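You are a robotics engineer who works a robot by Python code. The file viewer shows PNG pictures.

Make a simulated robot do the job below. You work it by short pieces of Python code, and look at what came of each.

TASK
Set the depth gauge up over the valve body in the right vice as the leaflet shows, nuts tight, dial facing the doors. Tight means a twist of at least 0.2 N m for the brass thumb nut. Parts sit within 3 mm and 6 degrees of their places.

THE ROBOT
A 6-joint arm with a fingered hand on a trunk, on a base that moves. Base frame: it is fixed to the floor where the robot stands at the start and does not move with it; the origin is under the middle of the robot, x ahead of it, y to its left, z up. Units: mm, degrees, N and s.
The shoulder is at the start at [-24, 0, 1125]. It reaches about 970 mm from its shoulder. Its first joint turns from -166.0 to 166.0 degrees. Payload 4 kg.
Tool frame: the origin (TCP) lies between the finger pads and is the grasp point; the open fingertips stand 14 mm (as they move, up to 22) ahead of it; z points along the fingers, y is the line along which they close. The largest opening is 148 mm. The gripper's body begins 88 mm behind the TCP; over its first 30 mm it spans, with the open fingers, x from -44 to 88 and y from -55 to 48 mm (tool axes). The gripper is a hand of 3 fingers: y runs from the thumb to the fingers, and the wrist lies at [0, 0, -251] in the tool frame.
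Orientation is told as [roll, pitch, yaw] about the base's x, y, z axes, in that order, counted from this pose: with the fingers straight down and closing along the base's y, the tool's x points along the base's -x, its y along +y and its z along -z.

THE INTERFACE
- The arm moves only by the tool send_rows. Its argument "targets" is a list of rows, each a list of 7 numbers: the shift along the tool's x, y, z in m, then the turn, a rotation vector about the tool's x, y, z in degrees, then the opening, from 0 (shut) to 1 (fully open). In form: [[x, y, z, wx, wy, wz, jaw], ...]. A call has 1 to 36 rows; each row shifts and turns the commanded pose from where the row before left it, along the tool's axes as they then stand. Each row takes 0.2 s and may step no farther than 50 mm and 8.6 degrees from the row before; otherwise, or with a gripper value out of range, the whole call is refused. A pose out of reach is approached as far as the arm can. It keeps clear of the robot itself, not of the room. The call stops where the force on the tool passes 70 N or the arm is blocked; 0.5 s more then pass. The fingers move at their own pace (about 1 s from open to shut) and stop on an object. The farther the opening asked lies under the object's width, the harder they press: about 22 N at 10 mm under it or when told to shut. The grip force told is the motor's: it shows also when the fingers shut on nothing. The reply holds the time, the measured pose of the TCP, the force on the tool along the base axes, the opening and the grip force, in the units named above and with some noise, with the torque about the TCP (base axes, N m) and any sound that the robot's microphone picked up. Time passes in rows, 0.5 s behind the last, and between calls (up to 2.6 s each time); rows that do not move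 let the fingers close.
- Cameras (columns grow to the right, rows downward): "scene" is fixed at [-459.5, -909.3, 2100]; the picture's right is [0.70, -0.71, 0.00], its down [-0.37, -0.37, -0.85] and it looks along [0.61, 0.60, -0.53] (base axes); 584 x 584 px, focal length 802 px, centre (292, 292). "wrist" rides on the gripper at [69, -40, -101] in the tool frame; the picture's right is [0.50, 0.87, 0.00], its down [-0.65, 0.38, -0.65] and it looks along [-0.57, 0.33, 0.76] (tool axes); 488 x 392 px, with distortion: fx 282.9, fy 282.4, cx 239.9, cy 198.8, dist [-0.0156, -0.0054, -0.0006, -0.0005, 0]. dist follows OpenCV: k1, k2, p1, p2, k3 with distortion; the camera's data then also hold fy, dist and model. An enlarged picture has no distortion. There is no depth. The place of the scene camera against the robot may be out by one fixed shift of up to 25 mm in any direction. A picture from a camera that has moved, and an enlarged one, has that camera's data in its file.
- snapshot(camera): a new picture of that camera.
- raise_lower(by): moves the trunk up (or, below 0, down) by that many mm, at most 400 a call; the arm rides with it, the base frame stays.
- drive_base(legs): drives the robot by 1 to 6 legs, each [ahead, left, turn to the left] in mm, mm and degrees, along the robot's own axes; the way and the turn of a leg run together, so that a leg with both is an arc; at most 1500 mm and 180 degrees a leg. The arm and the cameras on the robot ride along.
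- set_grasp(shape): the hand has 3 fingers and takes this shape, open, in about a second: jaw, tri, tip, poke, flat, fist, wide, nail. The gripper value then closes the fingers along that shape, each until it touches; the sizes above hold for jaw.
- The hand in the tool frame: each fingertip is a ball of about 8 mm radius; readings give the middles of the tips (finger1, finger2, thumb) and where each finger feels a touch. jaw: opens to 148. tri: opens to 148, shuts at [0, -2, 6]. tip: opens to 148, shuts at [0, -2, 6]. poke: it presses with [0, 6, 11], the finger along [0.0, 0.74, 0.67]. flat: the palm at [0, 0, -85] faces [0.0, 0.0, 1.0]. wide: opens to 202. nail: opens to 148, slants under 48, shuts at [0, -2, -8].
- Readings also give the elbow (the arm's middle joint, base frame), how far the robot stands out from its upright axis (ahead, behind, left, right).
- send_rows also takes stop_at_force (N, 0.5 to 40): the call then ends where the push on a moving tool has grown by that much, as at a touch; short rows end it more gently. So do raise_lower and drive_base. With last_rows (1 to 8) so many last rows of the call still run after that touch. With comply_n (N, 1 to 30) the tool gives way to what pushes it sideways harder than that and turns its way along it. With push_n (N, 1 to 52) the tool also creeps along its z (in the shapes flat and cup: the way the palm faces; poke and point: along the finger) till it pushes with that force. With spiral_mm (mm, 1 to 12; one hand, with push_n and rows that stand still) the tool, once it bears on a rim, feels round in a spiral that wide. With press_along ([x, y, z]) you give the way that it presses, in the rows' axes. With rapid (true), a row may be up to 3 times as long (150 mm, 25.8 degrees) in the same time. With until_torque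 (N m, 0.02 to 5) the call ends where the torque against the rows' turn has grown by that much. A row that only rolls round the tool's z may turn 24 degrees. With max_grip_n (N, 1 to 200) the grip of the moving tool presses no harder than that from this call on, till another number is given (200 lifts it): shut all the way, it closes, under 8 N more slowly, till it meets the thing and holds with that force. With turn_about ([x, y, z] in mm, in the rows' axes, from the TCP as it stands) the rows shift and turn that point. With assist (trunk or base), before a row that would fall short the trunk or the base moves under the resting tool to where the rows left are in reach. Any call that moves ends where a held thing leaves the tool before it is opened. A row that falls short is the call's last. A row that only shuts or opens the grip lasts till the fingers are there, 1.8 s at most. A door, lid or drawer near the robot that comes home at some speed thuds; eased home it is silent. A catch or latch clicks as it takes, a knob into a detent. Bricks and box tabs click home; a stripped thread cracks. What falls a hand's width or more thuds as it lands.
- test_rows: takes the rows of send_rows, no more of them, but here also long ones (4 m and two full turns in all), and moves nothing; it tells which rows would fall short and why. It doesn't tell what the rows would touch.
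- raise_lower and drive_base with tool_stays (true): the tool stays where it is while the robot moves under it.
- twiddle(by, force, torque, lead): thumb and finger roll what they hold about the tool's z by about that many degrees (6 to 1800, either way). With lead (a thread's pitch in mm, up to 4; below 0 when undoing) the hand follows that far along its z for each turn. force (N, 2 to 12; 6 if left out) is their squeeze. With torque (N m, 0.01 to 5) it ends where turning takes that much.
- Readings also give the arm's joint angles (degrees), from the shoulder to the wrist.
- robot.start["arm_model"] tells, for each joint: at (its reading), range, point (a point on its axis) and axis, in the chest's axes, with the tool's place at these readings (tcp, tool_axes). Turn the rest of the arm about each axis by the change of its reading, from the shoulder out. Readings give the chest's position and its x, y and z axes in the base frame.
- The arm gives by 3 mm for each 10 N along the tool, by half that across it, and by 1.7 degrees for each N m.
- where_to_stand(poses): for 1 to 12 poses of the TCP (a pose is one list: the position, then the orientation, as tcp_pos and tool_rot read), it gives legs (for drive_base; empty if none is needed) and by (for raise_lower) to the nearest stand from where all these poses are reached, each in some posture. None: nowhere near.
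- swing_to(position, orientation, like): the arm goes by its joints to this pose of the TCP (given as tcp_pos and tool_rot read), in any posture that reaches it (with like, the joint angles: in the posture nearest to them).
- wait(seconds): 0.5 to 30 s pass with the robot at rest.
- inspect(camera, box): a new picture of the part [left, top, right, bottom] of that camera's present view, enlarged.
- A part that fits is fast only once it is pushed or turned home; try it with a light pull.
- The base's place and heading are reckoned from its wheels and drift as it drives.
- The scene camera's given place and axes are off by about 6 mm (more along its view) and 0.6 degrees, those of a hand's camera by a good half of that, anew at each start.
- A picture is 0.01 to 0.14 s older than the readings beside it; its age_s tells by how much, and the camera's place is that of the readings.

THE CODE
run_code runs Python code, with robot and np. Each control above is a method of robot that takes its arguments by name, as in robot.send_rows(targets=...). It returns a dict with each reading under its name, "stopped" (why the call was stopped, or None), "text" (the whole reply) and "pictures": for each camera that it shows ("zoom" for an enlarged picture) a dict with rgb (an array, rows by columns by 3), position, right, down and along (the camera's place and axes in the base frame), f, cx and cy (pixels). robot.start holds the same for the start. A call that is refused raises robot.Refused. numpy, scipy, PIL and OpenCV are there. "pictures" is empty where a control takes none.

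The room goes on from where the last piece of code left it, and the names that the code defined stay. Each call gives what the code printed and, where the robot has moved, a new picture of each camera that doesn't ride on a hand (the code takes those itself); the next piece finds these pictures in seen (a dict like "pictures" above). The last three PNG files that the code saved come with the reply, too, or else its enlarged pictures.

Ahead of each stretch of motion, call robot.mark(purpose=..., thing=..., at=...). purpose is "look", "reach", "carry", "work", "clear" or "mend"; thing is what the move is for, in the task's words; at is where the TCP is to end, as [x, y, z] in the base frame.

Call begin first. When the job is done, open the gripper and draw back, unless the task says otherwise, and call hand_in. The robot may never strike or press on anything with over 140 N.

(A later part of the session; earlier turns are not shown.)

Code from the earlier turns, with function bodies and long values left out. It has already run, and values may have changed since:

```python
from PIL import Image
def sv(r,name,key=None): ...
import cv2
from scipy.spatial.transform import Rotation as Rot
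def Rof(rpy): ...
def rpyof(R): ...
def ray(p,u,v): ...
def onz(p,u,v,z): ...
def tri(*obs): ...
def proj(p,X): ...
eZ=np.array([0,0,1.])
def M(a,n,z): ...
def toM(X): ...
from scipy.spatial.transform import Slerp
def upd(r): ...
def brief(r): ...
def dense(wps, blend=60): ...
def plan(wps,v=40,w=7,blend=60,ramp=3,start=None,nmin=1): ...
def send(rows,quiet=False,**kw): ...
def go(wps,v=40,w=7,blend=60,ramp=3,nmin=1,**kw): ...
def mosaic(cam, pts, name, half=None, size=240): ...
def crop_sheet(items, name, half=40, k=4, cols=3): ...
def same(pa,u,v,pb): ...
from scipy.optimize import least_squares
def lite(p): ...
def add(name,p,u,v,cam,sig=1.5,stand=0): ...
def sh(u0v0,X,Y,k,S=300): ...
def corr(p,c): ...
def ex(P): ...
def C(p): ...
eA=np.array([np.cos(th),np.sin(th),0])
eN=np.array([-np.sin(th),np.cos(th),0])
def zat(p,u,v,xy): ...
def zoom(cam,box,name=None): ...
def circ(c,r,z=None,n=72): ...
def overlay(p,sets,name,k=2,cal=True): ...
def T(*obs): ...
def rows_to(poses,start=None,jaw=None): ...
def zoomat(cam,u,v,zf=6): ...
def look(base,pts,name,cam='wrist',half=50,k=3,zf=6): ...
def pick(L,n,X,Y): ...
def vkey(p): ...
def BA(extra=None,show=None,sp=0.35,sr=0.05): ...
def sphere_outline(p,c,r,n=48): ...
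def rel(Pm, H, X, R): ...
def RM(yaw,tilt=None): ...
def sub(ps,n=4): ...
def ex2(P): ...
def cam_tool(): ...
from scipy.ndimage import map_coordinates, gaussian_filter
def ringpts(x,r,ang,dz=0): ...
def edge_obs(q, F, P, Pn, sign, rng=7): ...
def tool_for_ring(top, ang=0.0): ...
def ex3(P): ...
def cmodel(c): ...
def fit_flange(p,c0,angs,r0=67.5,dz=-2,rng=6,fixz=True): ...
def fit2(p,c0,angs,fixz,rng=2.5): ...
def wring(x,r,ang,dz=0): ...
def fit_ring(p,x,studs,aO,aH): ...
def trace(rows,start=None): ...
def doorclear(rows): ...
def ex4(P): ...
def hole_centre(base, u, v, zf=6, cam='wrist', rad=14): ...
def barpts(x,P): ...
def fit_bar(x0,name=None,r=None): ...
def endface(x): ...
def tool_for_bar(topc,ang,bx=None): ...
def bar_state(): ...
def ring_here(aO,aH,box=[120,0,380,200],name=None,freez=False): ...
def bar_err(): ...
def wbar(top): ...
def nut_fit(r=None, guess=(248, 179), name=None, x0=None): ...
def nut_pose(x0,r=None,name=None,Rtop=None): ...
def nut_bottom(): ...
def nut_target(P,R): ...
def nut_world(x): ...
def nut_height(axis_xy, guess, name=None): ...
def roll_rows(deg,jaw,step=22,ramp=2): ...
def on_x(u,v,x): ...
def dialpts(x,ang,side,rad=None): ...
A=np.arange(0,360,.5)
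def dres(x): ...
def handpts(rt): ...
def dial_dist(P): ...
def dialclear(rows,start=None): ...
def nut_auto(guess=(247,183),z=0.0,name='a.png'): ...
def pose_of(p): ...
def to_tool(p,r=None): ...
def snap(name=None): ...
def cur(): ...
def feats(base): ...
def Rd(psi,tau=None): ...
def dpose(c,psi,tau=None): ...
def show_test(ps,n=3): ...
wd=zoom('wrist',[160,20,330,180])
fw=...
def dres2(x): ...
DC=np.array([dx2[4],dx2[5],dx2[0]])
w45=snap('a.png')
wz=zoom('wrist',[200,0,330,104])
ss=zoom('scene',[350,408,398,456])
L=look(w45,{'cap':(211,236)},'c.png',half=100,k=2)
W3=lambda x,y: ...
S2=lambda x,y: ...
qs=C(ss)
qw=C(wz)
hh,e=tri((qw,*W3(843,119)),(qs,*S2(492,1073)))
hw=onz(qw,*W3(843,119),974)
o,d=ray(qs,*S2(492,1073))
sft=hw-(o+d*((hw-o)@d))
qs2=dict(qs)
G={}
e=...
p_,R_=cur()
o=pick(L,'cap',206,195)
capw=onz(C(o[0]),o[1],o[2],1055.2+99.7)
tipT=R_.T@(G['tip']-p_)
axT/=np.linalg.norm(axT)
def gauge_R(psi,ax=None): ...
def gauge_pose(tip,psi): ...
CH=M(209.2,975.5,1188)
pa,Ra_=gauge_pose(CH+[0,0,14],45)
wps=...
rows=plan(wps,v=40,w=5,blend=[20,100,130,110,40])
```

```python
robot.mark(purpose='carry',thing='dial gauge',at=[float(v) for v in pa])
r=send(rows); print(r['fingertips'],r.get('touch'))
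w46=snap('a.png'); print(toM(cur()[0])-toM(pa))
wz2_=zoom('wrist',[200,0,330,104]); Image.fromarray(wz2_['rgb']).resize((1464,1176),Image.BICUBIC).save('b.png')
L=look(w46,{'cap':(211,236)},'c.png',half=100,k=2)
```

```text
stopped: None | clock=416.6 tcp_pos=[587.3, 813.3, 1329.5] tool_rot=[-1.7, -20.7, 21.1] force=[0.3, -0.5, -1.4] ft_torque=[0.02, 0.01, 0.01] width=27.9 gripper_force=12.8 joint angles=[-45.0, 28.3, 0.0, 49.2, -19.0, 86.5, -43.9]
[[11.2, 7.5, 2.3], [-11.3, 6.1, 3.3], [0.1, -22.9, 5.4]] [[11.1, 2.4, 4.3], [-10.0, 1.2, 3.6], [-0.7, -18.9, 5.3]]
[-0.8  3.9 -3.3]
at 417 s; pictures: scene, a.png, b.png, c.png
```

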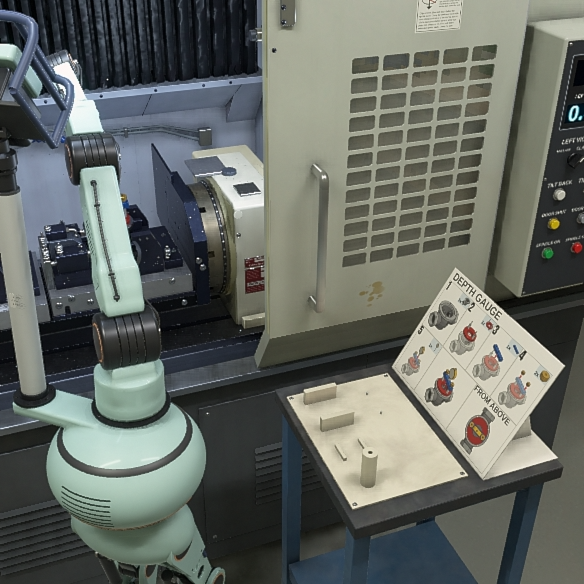

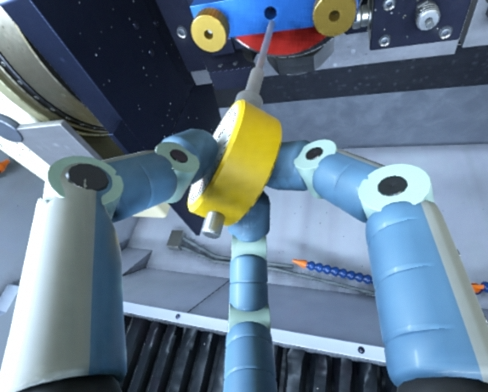

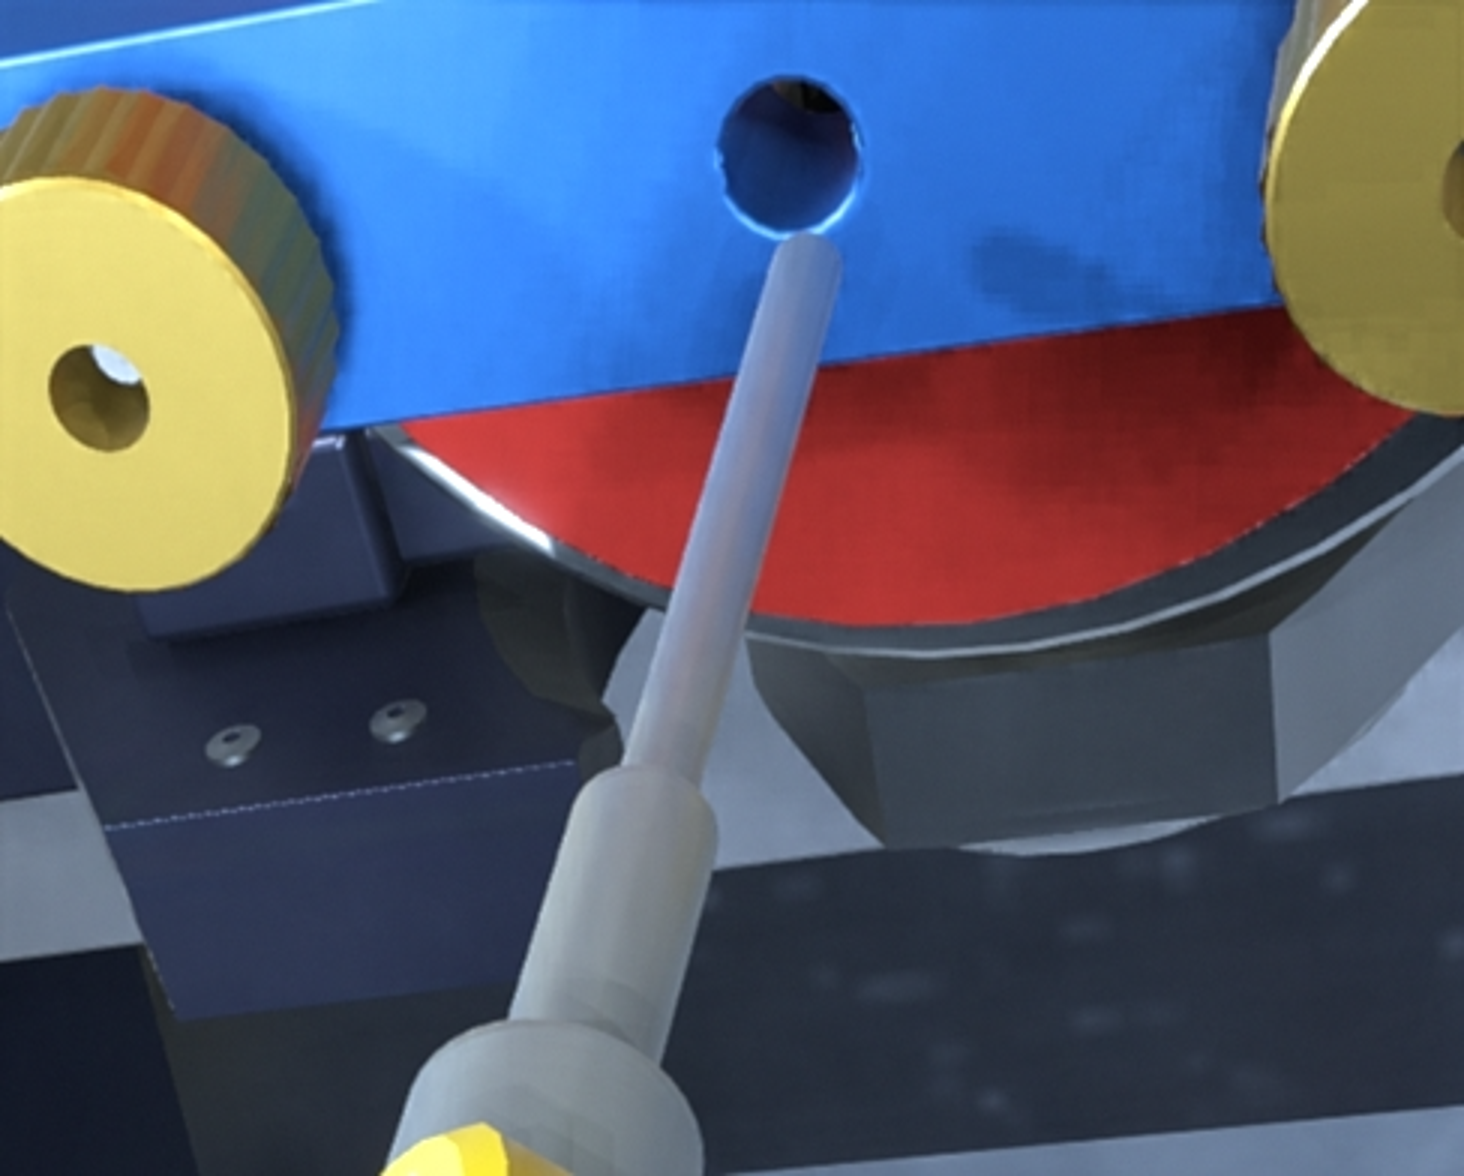

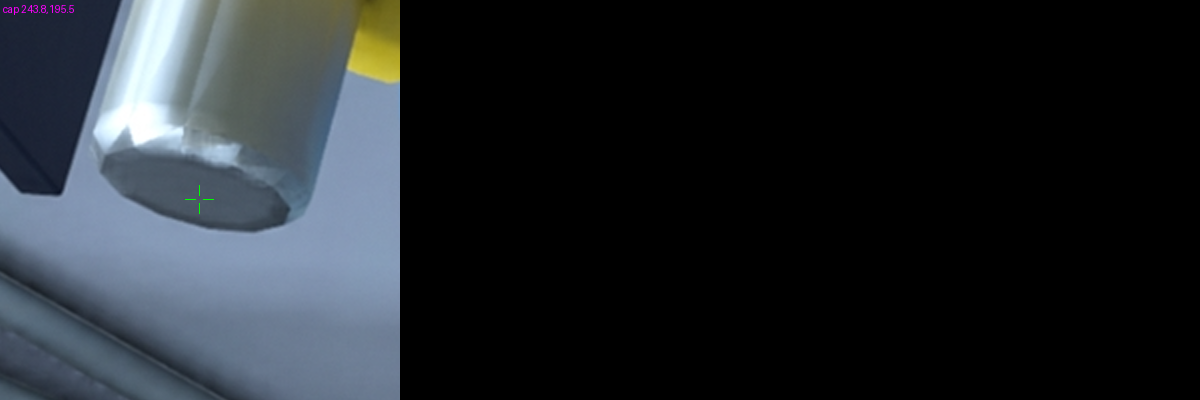

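```python
# cap distance along the axis from the earlier view
o_=pick(L,'cap',206,195); oo,dd=ray(to_tool(o_[0]),o_[1],o_[2])
A_=np.c_[-axT,-dd]; t=np.linalg.lstsq(A_,oo-tipT,rcond=None)[0]; print('cap at',t[0],np.linalg.norm(tipT-axT*t[0]-oo-dd*t[1])); capL=t[0]
ctrT=tipT-axT*124.6
def fit_axis(obs):
    def res(x):
        a_=np.array([x[3],x[4],1.]); a_/=np.linalg.norm(a_)
        return np.concatenate([(proj(to_tool(p),x[:3]-a_*d)[0]-[u,v])/sg for p,u,v,d,sg in obs]+[(x[:3]-a_*124.6-ctrT)/0.8])
    s=least_squares(res,np.r_[tipT,axT[:2]/axT[2]]); a_=np.r_[s.x[3:],1.]; a_/=np.linalg.norm(a_); print('cost',round(s.cost,1),'tip',s.x[:3],'axis',np.round(a_,4).tolist())
    return s.x[:3],a_
print('before',tipT,np.round(axT,4).tolist())
tipT,axT=fit_axis([(wz2_,*W3(808,267),0,.7),(wz2_,*W3(646,834),54.8,1),(wz2_,*W3(555,1143),79.6,2),(*pick(L,'cap',195,192),capL,3)])
CHn=onz(C(wz2_),*W3(788,156),1188); p_,R_=cur(); print('hole',toM(CHn),'tip',toM(p_+R_@tipT),'axis',np.round(np.degrees(toM(R_@axT)[:2]),2).tolist())
```

```text
cap at 159.9052873217323 0.008611627095460414
before [ 44.3  -6.4 124. ] [0.3568, 0.0228, 0.9339]
cost 3.1 tip [ 46.4  -6.1 123.7] axis [0.3789, 0.0235, 0.9252]
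hole [ 209.4  975.2 1188. ] tip [ 206.9  977.3 1198.3] axis [-0.91, -1.3]
at 417 s; pictures: none, as the robot has not moved
```

```python
PSI=-1.4
def tip_rows(keys,v=5,w=3):
    # keys: (tip position, psi); straight steps of the tip, the hand turning about the rod
    p,R=cur(); t0=p+R@tipT; poses=[]; prev=(t0,R)
    for tip,psi in keys:
        Rn_=gauge_R(psi); ang=np.degrees(Rot.from_matrix(Rn_@prev[1].T).magnitude()); n=int(np.ceil(max(np.linalg.norm(tip-prev[0])/v,ang/w,1)))
        sl=Slerp([0,1],Rot.from_matrix([prev[1],Rn_]))
        for s_ in np.linspace(0,1,n+1)[1:]:
            Rk_=sl(s_).as_matrix(); poses.append((prev[0]+(tip-prev[0])*s_-Rk_@tipT,Rk_))
        prev=(tip,Rn_)
    return rows_to(poses,start=(p,R))
rows=tip_rows([(CHn+[0,0,6],45),(CHn+[0,0,-8],45),(CHn+[0,0,-46],PSI)],v=3.5,w=3)
print(len(rows),robot.test_rows(targets=rows)['text'].split('\n')[0])
robot.mark(purpose='carry',thing='dial gauge',at=[float(v) for v in gauge_pose(CHn+[0,0,-80],PSI)[0]])
r=send(rows,stop_at_force=3); print(r['fingertips'])
w47=snap('a.png'); p_,R_=cur(); print('tip',toM(p_+R_@tipT))
wz3_=zoom('wrist',[200,10,330,114]); Image.fromarray(wz3_['rgb']).resize((1464,1176),Image.BICUBIC).save('b.png')
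L=look(w47,{'cap':(211,236)},'c.png',half=100,k=2)
```

```text
22 every row is in reach
stopped: None | clock=421.4 tcp_pos=[593.6, 810.6, 1275.8] tool_rot=[-1.1, -22.5, -25.3] force=[0.4, -0.2, -1.9] ft_torque=[0.02, -0.03, 0.01] width=28.3 gripper_force=12.5 joint angles=[-46.4, 42.3, 0.0, 34.5, -25.8, 102.4, 0.0]
[[11.2, 7.5, 2.3], [-11.3, 6.1, 3.3], [0.1, -22.9, 5.4]]
tip [ 211.8  974.8 1143.1]
at 421 s; pictures: scene, a.png, b.png, c.png
```

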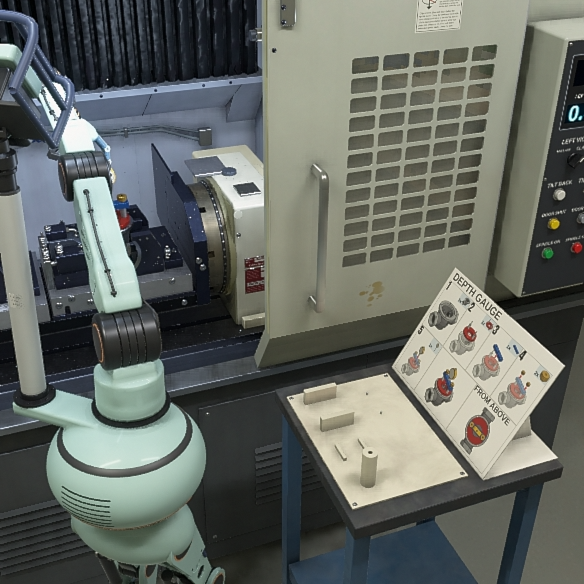

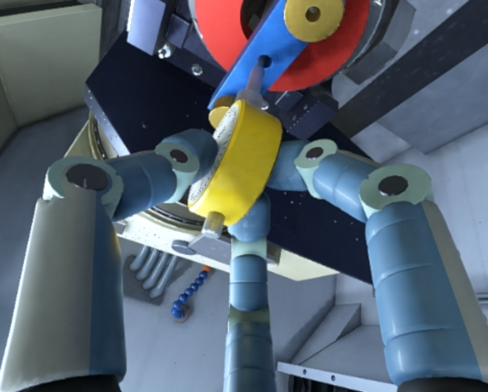

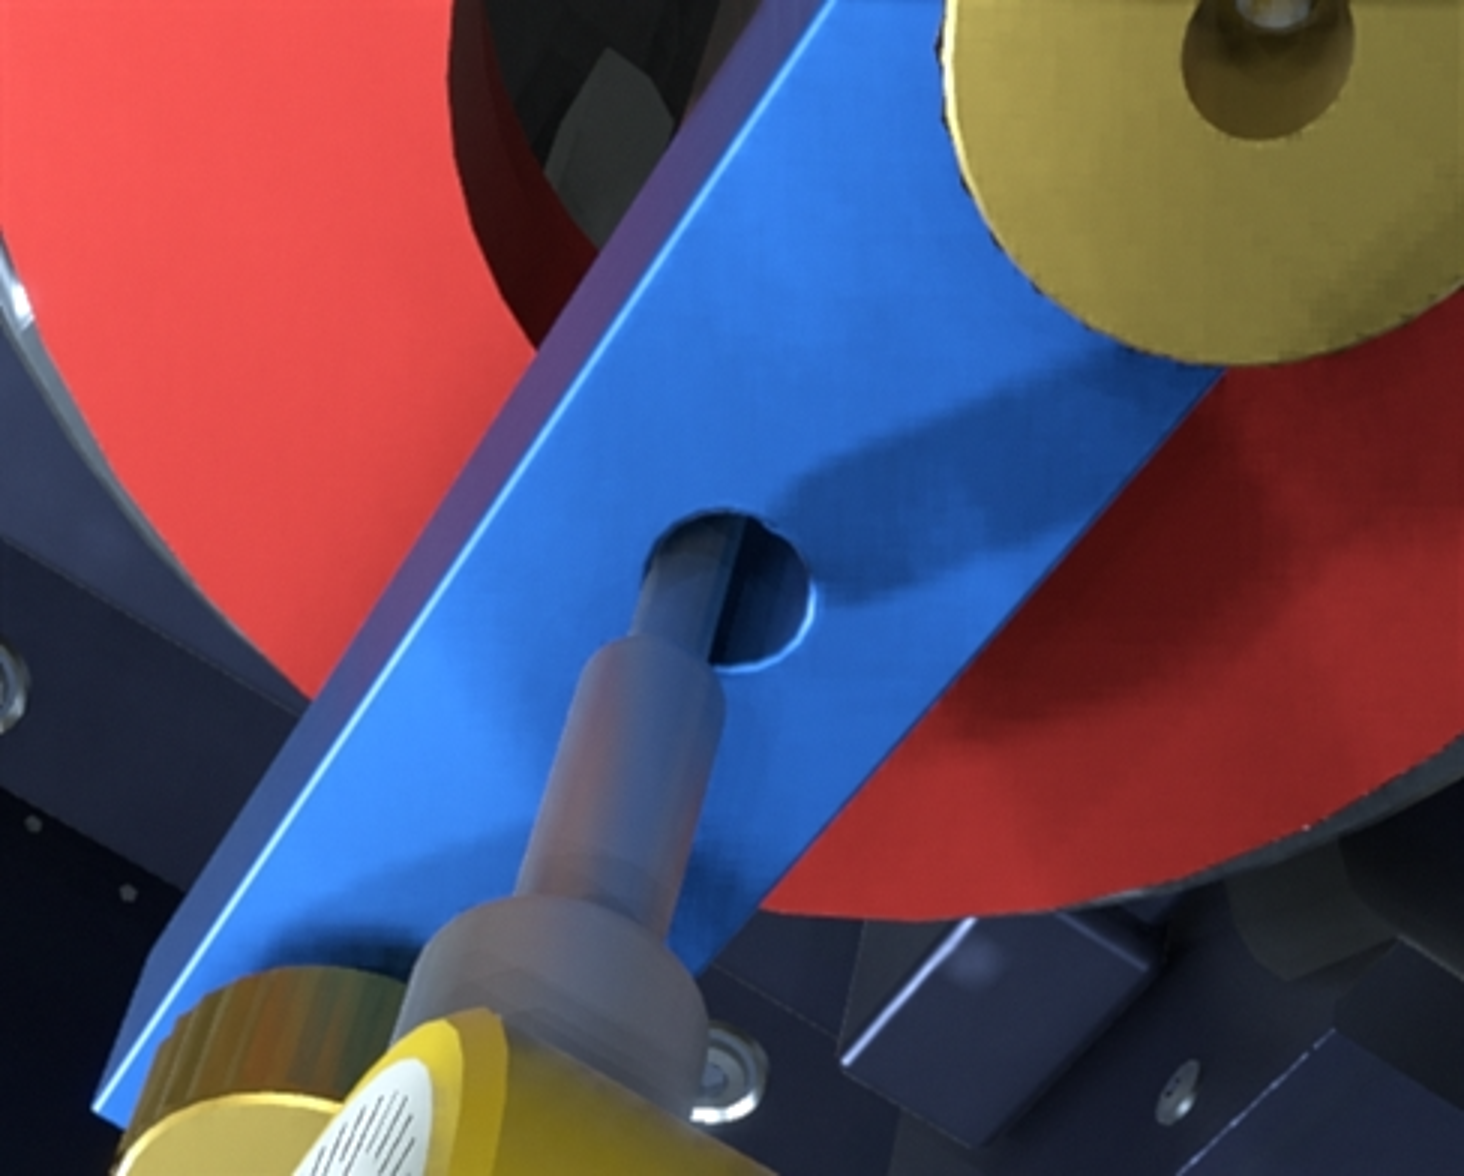

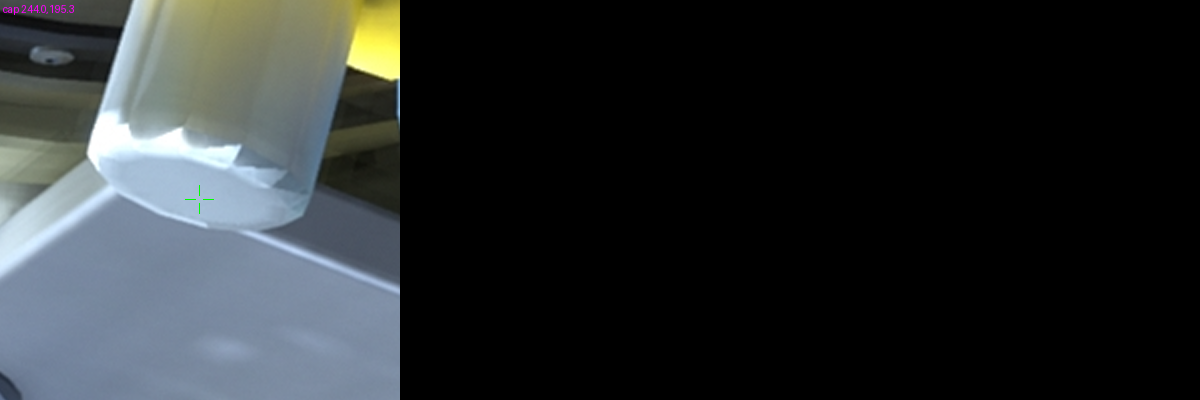

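```python
tipT,axT=fit_axis([(wz3_,*W3(652,706),54.8,1),(wz3_,*W3(559,1018),79.6,2),(*pick(L,'cap',195,192),capL,3)])
p_,R_=cur(); q=C(wz3_)
for dz in (-1.5,0,1.5):
    h=onz(q,*W3(729,588),1188+dz); n_=onz(q,*W3(1268,58),1204+dz); print(dz,toM(h),toM(n_),np.linalg.norm((h-n_)[:2]).round(2))
print('stem bottom',toM(p_+R_@(tipT-axT*54.8)),'axis',np.round(np.degrees(toM(R_@axT)[:2]),2).tolist())
```

```text
cost 0.5 tip [ 47.   -6.1 123.1] axis [0.3757, 0.0257, 0.9264]
-1.5 [ 210.3  976.7 1186.5] [ 167.   979.4 1202.5] 43.46
0 [ 209.3  976.4 1188. ] [ 166.3  979.  1204. ] 43.11
1.5 [ 208.3  976.1 1189.5] [ 165.7  978.7 1205.5] 42.76
stem bottom [ 210.6  974.3 1198.2] axis [0.46, 0.44]
at 421 s; pictures: none, as the robot has not moved
```

```python
CH2=M(209.1,976.35,1188.3)
rows=tip_rows([(CH2+[0,0,3.5-54.8],PSI)],v=2.5,w=1)
r=send(rows,stop_at_force=3)
w48=snap(); p_,R_=cur(); print('stem bottom',toM(p_+R_@(tipT-axT*54.8)))
wz4_=zoom('wrist',[220,30,301.3,95.3]); 
sb=p_+R_@(tipT-axT*54.8)
overlay(wz4_,[circ(sb,4.04,n=40),circ(sb,4.4,sb[2]-3.5,n=40)],'a.png',k=3)
```

```text
stopped: None | clock=422.3 tcp_pos=[594.0, 812.9, 1268.0] tool_rot=[-1.8, -22.4, -24.9] force=[0.4, -0.1, -2.2] ft_torque=[0.02, -0.01, -0.02] width=28.3 gripper_force=12.4 joint angles=[-46.4, 43.5, 0.0, 33.2, -25.6, 103.0, -0.3]
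stem bottom [ 210.3  974.6 1191.4]
at 422 s; pictures: scene, a.png
```

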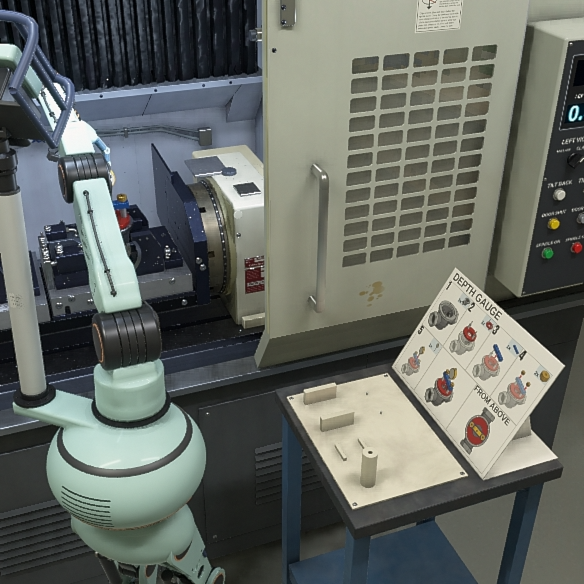

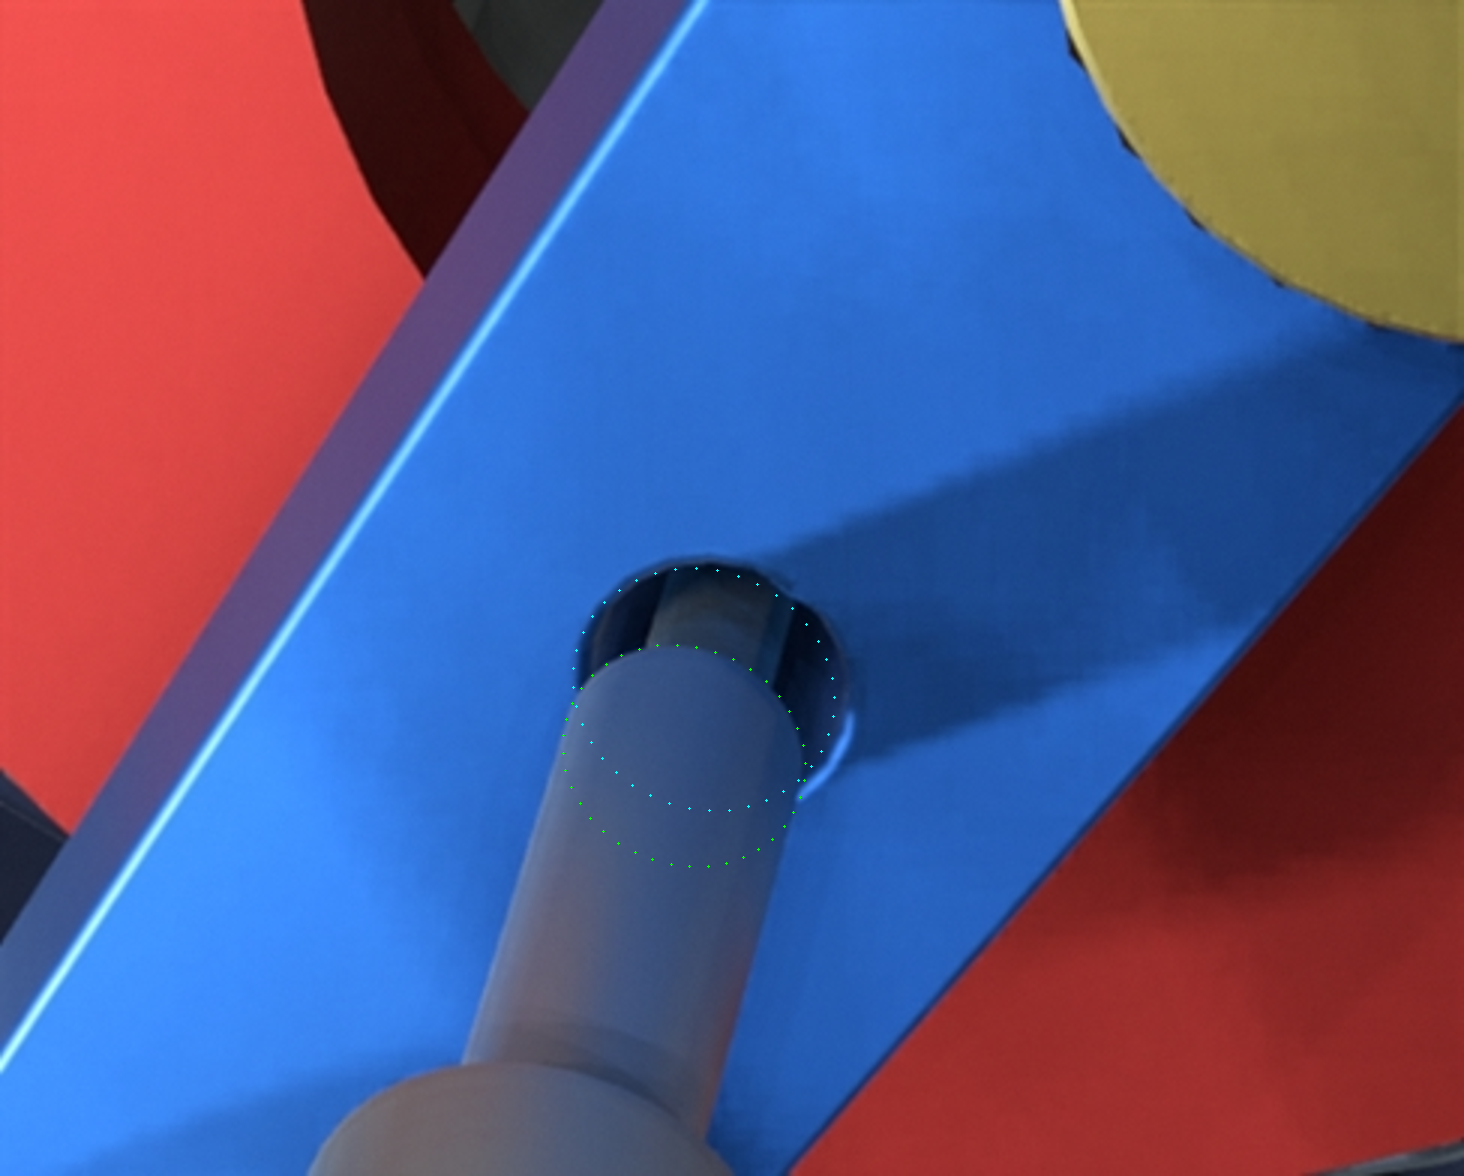

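```python
p_,R_=cur(); z0=p_[2]
rows=plan([(p_+M(-0.3,0.25,-1),R_),(p_+M(-0.3,0.25,-7),R_)],v=1.4,ramp=0,blend=.3)+plan([(p_+[0,0,-25],R_)],v=3,ramp=0)
r=send(rows,stop_at_force=4); print(r['fingertips'])
w49=snap('a.png'); p_,R_=cur(); print('went down',z0-p_[2],'collar bottom',toM(p_+R_@(tipT-axT*79.6)))
wz5_=zoom('wrist',[190,50,320,154]); Image.fromarray(wz5_['rgb']).resize((1464,1176),Image.BICUBIC).save('b.png')
```

```text
stopped: stopped in row 15: the force on the tool changed by as much as was asked; the commanded pose now lies on the row's line, as far along as the tool got | clock=425.8 tcp_pos=[593.6, 811.7, 1240.8] tool_rot=[-1.6, -21.7, -25.0] force=[-0.4, 0.5, -0.6] ft_torque=[0.01, -0.04, 0.01] width=28.9 gripper_force=14.7 joint angles=[-46.1, 41.1, 0.0, 42.3, -24.6, 96.6, 2.5]
[[11.2, 7.5, 2.3], [-11.3, 6.1, 3.3], [0.1, -22.9, 5.4]]
went down 27.77736666861597 collar bottom [ 208.8  976.2 1188.3]
at 426 s; pictures: scene, a.png, b.png
```

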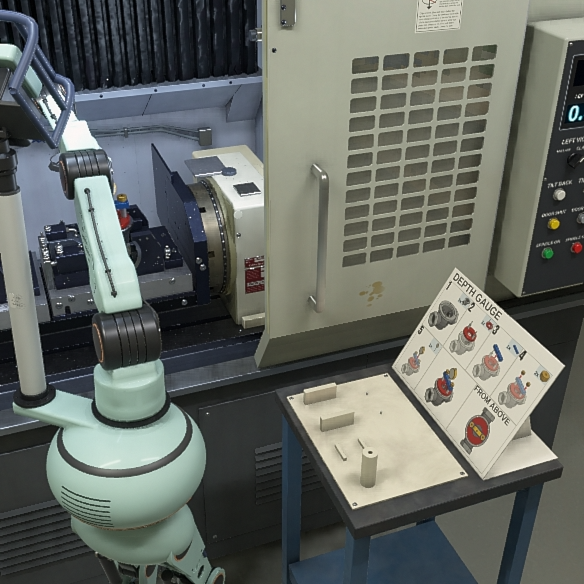

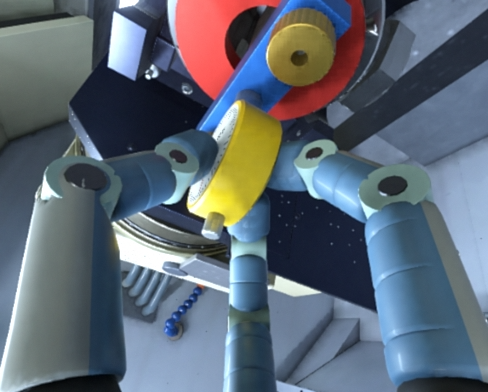

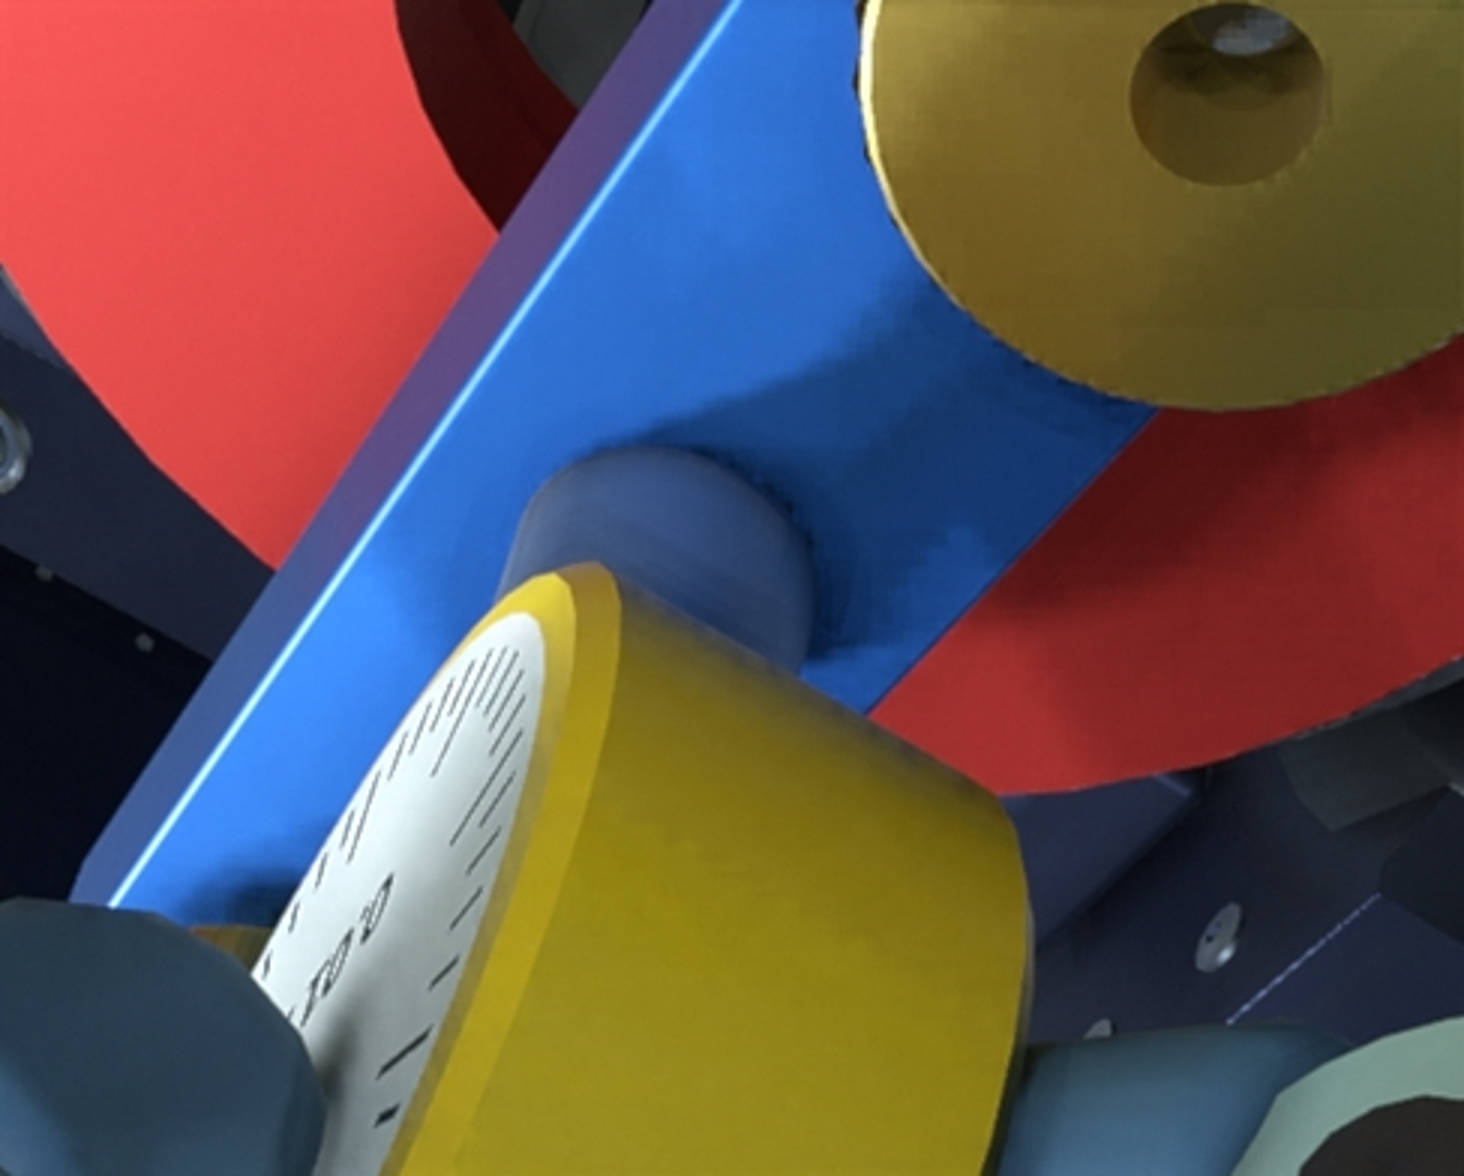

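```python
def dial_yaw(name=None,box=[165,85,315,245],c0=None):
    # yaw of the dial from the edge between its white face and yellow bezel, and its back silhouette
    p=zoom('wrist',box); q=C(p); img=gaussian_filter(p['rgb'].astype(float),(0.7,0.7,0)); yel=(img[...,0]+img[...,1])/2-img[...,2]
    c=c0 if c0 is not None else (lambda pr: pr[0]+pr[1]@(tipT-axT*124.6))(cur())
    x=np.array([c[2],-90+PSI,28,20.8,c[0],c[1]])
    aF=np.arange(90,200,5.); aB=np.arange(120,195,5.)
    Bk=lambda x,rad: dialpts(np.r_[x[:3],x[3]-3,x[4:]],aB,-1,rad)
    for it in range(4):
        E1=edge_obs(q,yel,dialpts(x,aF,1,25),dialpts(x,aF,1,26),1,8 if it<2 else 4); E2=edge_obs(q,yel,Bk(x,28),Bk(x,29),-1,8 if it<2 else 4)
        def res(y):
            x=np.array([y[0],y[1],28,20.8,y[2],y[3]])
            return np.r_[((proj(q,dialpts(x,aF,1,25))-E1[:,:2])*E1[:,2:4]).sum(1)/.6,((proj(q,Bk(x,28))-E2[:,:2])*E2[:,2:4]).sum(1)/.8,(y[[2,3,0]]-c)/1.0]
        s=least_squares(res,x[[0,1,4,5]],loss='soft_l1'); x=np.array([s.x[0],s.x[1],28,20.8,s.x[2],s.x[3]])
    print('dial centre',toM([x[4],x[5],x[0]]),'yaw',round(x[1]+90,1),'cost',round(s.cost,1))
    if name: overlay(p,[dialpts(x,A[::8],1,25),dialpts(np.r_[x[:3],x[3]-3,x[4:]],A[::8],-1)],name,k=2)
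    return np.array([x[4],x[5],x[0]])
dc=dial_yaw('b.png')
p_,R_=cur()
robot.mark(purpose='clear',thing='dial gauge',at=[float(v) for v in p_])
r=send([[0,0,0,0,0,0,j] for j in (0.21,0.28,0.36,0.46)]); print(r['fingertips'],r.get('touch'))
w50=snap('c.png'); dc=dial_yaw('a.png')
```

```text
dial centre [ 210.   974.9 1234.5] yaw -3.7 cost 41.9
stopped: None | clock=427.7 tcp_pos=[593.6, 811.6, 1240.8] tool_rot=[-1.6, -21.8, -25.0] force=[0.3, -0.1, 0.0] ft_torque=[0.02, -0.01, -0.03] width=68.3 gripper_force=0.0 joint angles=[-46.2, 41.1, 0.0, 42.3, -24.7, 96.7, 2.5]
[[36.2, 20.1, 5.8], [-36.1, 20.6, 6.4], [0.6, -42.7, 5.6]] None
dial centre [ 208.2  974.  1234.4] yaw -3.9 cost 25.3
at 428 s; pictures: scene, b.png, c.png, a.png
```

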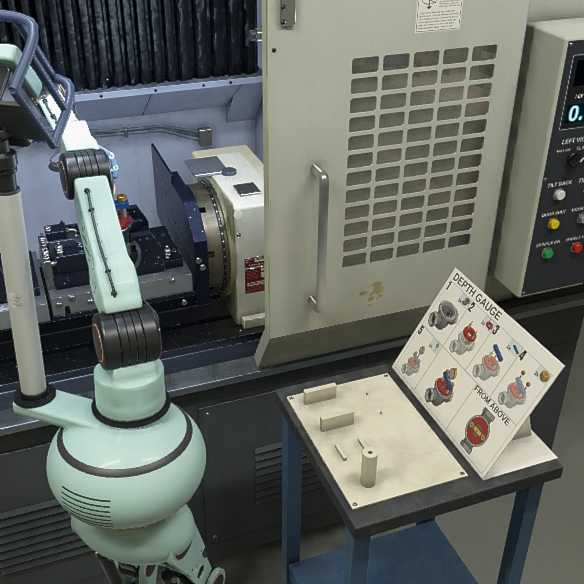

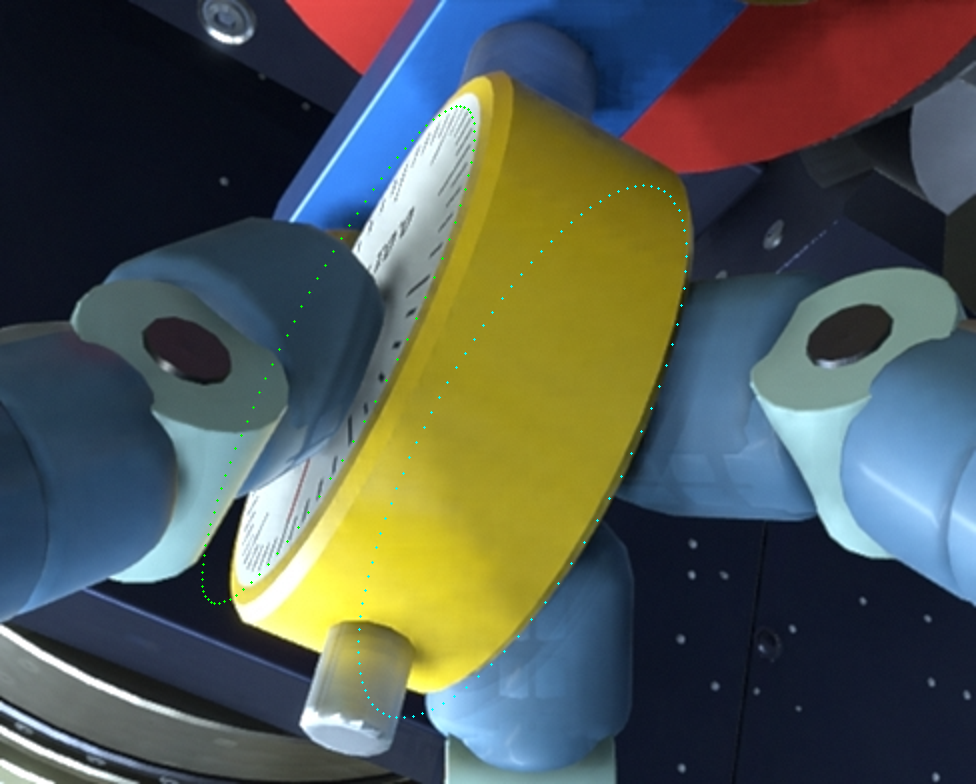

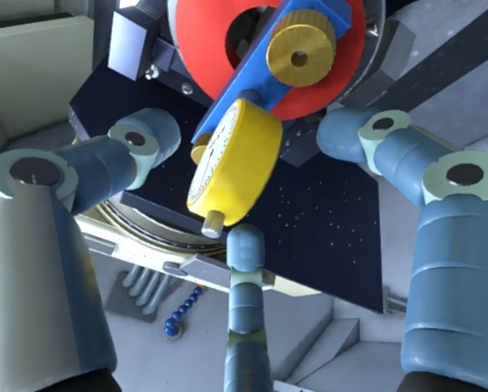

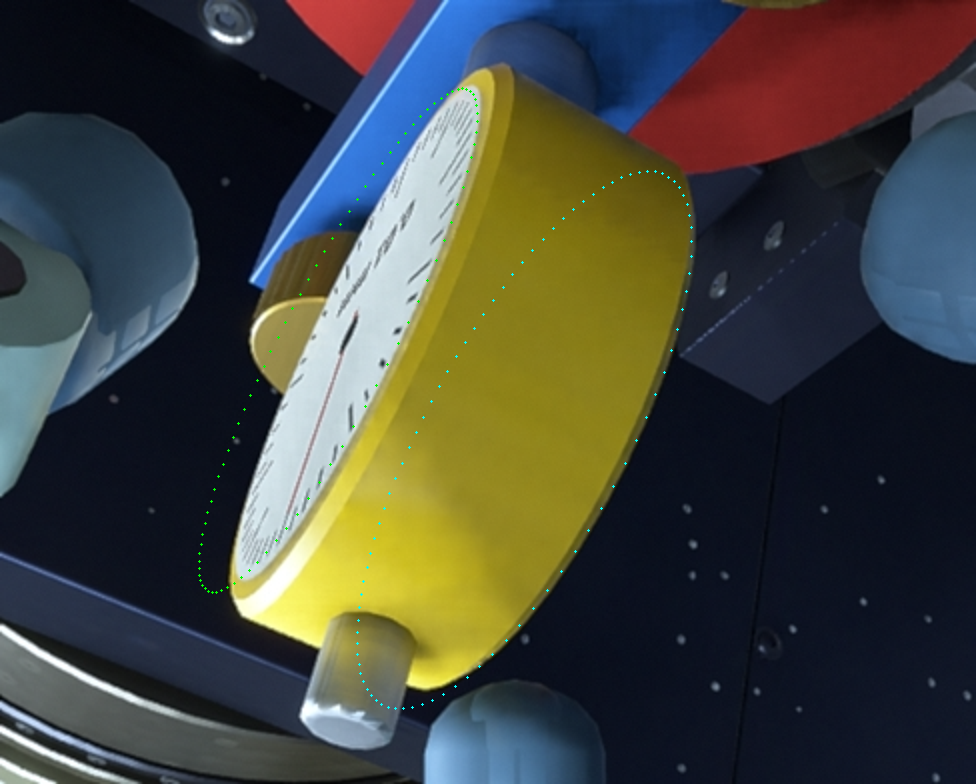

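```python
def face_fit(p,c0,name=None,seed=None):
    q=C(p); im=p['rgb'].astype(float)
    sat=im.max(2)-im.min(2); m=((im.min(2)>0.62*np.percentile(im.min(2),99))&(sat<45)).astype(np.uint8)
    m=cv2.morphologyEx(m,cv2.MORPH_CLOSE,np.ones((5,5),np.uint8)); n,lab=cv2.connectedComponents(m)
    if seed is None: seed=proj(q,c0-10*eN+[0,0,10])[0]
    ys,xs=np.nonzero(m); i=np.argmin((xs-seed[0])**2+(ys-seed[1])**2); mm=(lab==lab[ys[i],xs[i]]).astype(np.uint8)
    cnt=max(cv2.findContours(mm,cv2.RETR_EXTERNAL,cv2.CHAIN_APPROX_NONE)[0],key=len); hull=cv2.convexHull(cnt); mm2=np.zeros_like(mm); cv2.fillConvexPoly(mm2,hull,1)
    pts=max(cv2.findContours(mm2,cv2.RETR_EXTERNAL,cv2.CHAIN_APPROX_NONE)[0],key=len)[::8,0].astype(float)
    def model(y):
        n_=np.cos(np.radians(y[4]))*(np.cos(np.radians(y[3]-90))*eA+np.sin(np.radians(y[3]-90))*eN)+np.sin(np.radians(y[4]))*eZ
        t=np.cross(eZ,n_);t/=np.linalg.norm(t);u=np.cross(n_,t);a_=np.radians(np.arange(0,360,.5))
        return y[:3]+10.2*n_+y[5]*(np.outer(np.cos(a_),t)+np.outer(np.sin(a_),u))
    def res(y):
        F=proj(q,model(y)); d=np.linalg.norm(F[None]-pts[:,None],axis=2); j=d.argmin(1); T=np.roll(F,-1,0)-np.roll(F,1,0); N=np.c_[T[:,1],-T[:,0]]; N/=np.linalg.norm(N,axis=1)[:,None]
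        return np.r_[((pts-F[j])*N[j]).sum(1)/.7,(y[:3]-c0)/1.5,y[4]/1.0,(y[5]-24.8)/.4]
    s=least_squares(res,np.r_[c0,-1.4,0,24.8],loss='soft_l1'); y=s.x; sd=np.sqrt(np.diag(np.linalg.inv(s.jac.T@s.jac)))
    print('centre',toM(y[:3]),'yaw %.1f +- %.1f'%(y[3],sd[3]),'tilt %.1f'%y[4],'r %.1f'%y[5],'cost %.1f'%s.cost,len(pts))
    if name: overlay(p,[model(y)[::8]],name,k=2)
    return y
pf=zoom('wrist',[165,85,315,245]); y=face_fit(pf,M(209,975.5,1233),'a.png')
print('check on the cart picture'); y0=face_fit(wd,DC)
```

```text
centre [ 208.2  975.6 1234.3] yaw 0.8 +- 0.1 tilt 0.6 r 26.5 cost 88.5 69
check on the cart picture
centre [ 544.4   32.7 1020.2] yaw -24.6 +- 0.3 tilt 201.1 r 35.7 cost 1282.9 98
at 428 s; pictures: a.png
```

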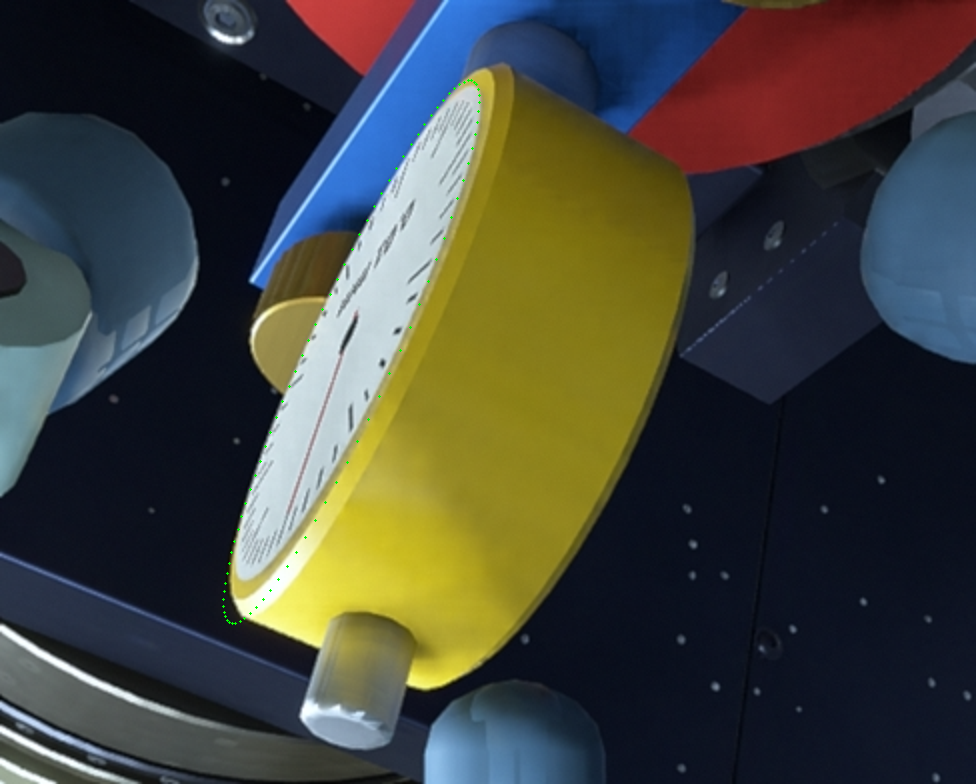

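```python
def face_fit_pts(p,pts,c0,name=None):
    q=C(p)
    def model(y):
        n_=np.cos(np.radians(y[4]))*(np.cos(np.radians(y[3]-90))*eA+np.sin(np.radians(y[3]-90))*eN)+np.sin(np.radians(y[4]))*eZ
        t=np.cross(eZ,n_);t/=np.linalg.norm(t);u=np.cross(n_,t);a_=np.radians(np.arange(0,360,.5))
        return y[:3]+10.2*n_+y[5]*(np.outer(np.cos(a_),t)+np.outer(np.sin(a_),u))
    def res(y):
        F=proj(q,model(y)); j=np.linalg.norm(F[None]-pts[:,None],axis=2).argmin(1); T=np.roll(F,-1,0)-np.roll(F,1,0); N=np.c_[T[:,1],-T[:,0]]; N/=np.linalg.norm(N,axis=1)[:,None]
        return np.r_[((pts-F[j])*N[j]).sum(1)/.8,(y[:3]-c0)/1.5,y[4]/1.0,(y[5]-24.8)/.4]
    s=least_squares(res,np.r_[c0,-1.4,0,24.8],loss='soft_l1'); y=s.x; sd=np.sqrt(np.diag(np.linalg.inv(s.jac.T@s.jac)))
    print('centre',toM(y[:3]),'yaw %.1f +- %.1f'%(y[3],sd[3]),'tilt %.1f'%y[4],'r %.1f'%y[5],'cost %.1f'%s.cost)
    if name: overlay(p,[model(y)[::8]],name,k=2)
    return y
pts=(np.array([(466,85),(478,100),(478,130),(464,195),(439,270),(405,350),(364,430),(318,505),(278,560),(248,581),(237,565),(243,520),(266,445),(301,360),(346,265),(395,175),(436,113)],float)+.5)/2-.5
y=face_fit_pts(pf,pts,M(209,975.5,1233),'a.png')
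y0=face_fit_pts(wd,fw,DC)
```

```text
centre [ 208.6  975.9 1231.8] yaw -0.4 +- 0.2 tilt 0.6 r 24.7 cost 7.4
centre [ 557.7   68.6 1019.1] yaw -0.7 +- 0.3 tilt 0.4 r 24.8 cost 0.9
at 428 s; pictures: a.png
```

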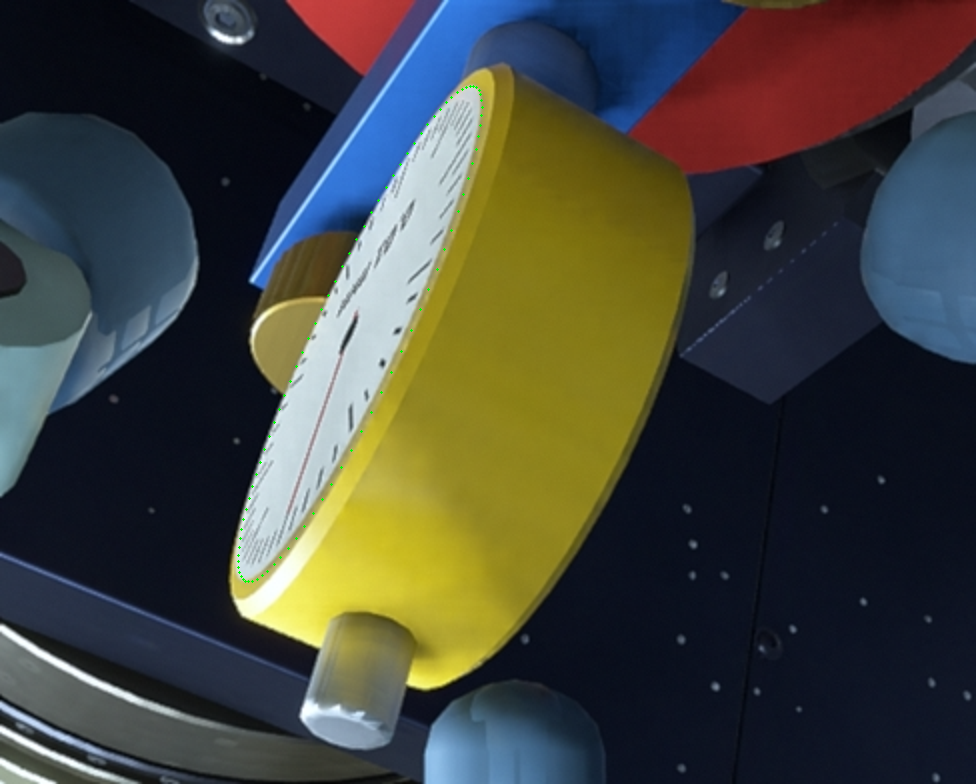

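```python
p_,R_=cur(); up=p_-R_[:,2]*50
end=M(275,640,1270)
wps=[(up,R_,0.52),(up+M(0,-130,8),Rd(15,14),0.8),(end,RM(45),1.0)]
rows=plan(wps,v=32,w=6,blend=[14,90])
print(len(rows),robot.test_rows(targets=rows)['text'].split('\n')[0],doorclear(rows))
def gaugeclear(rows):
    out=[]
    for (p,R),q in zip(trace(rows),rows):
        Hn=handpts(q[6]*74+8); m=np.array([toM(x) for x in Hn[:,:3]@R.T+p])
        d1=np.hypot(np.maximum(np.hypot(m[:,0]-209,m[:,2]-1233)-28,0),np.maximum(np.abs(m[:,1]-976)-10.5,0))
        d2=np.hypot(np.maximum(np.hypot(m[:,0]-209,m[:,1]-976)-4,0),np.maximum(m[:,2]-1269,0))
        out.append((np.minimum(d1,d2)-Hn[:,3]).min())
    return np.round(out).astype(int)
print(gaugeclear(rows))
```

```text
16 every row is in reach 244
[ 10  11  25  23  30  45  64  85 107 131 154 178 201 221 234 238]
at 428 s; pictures: scene
```

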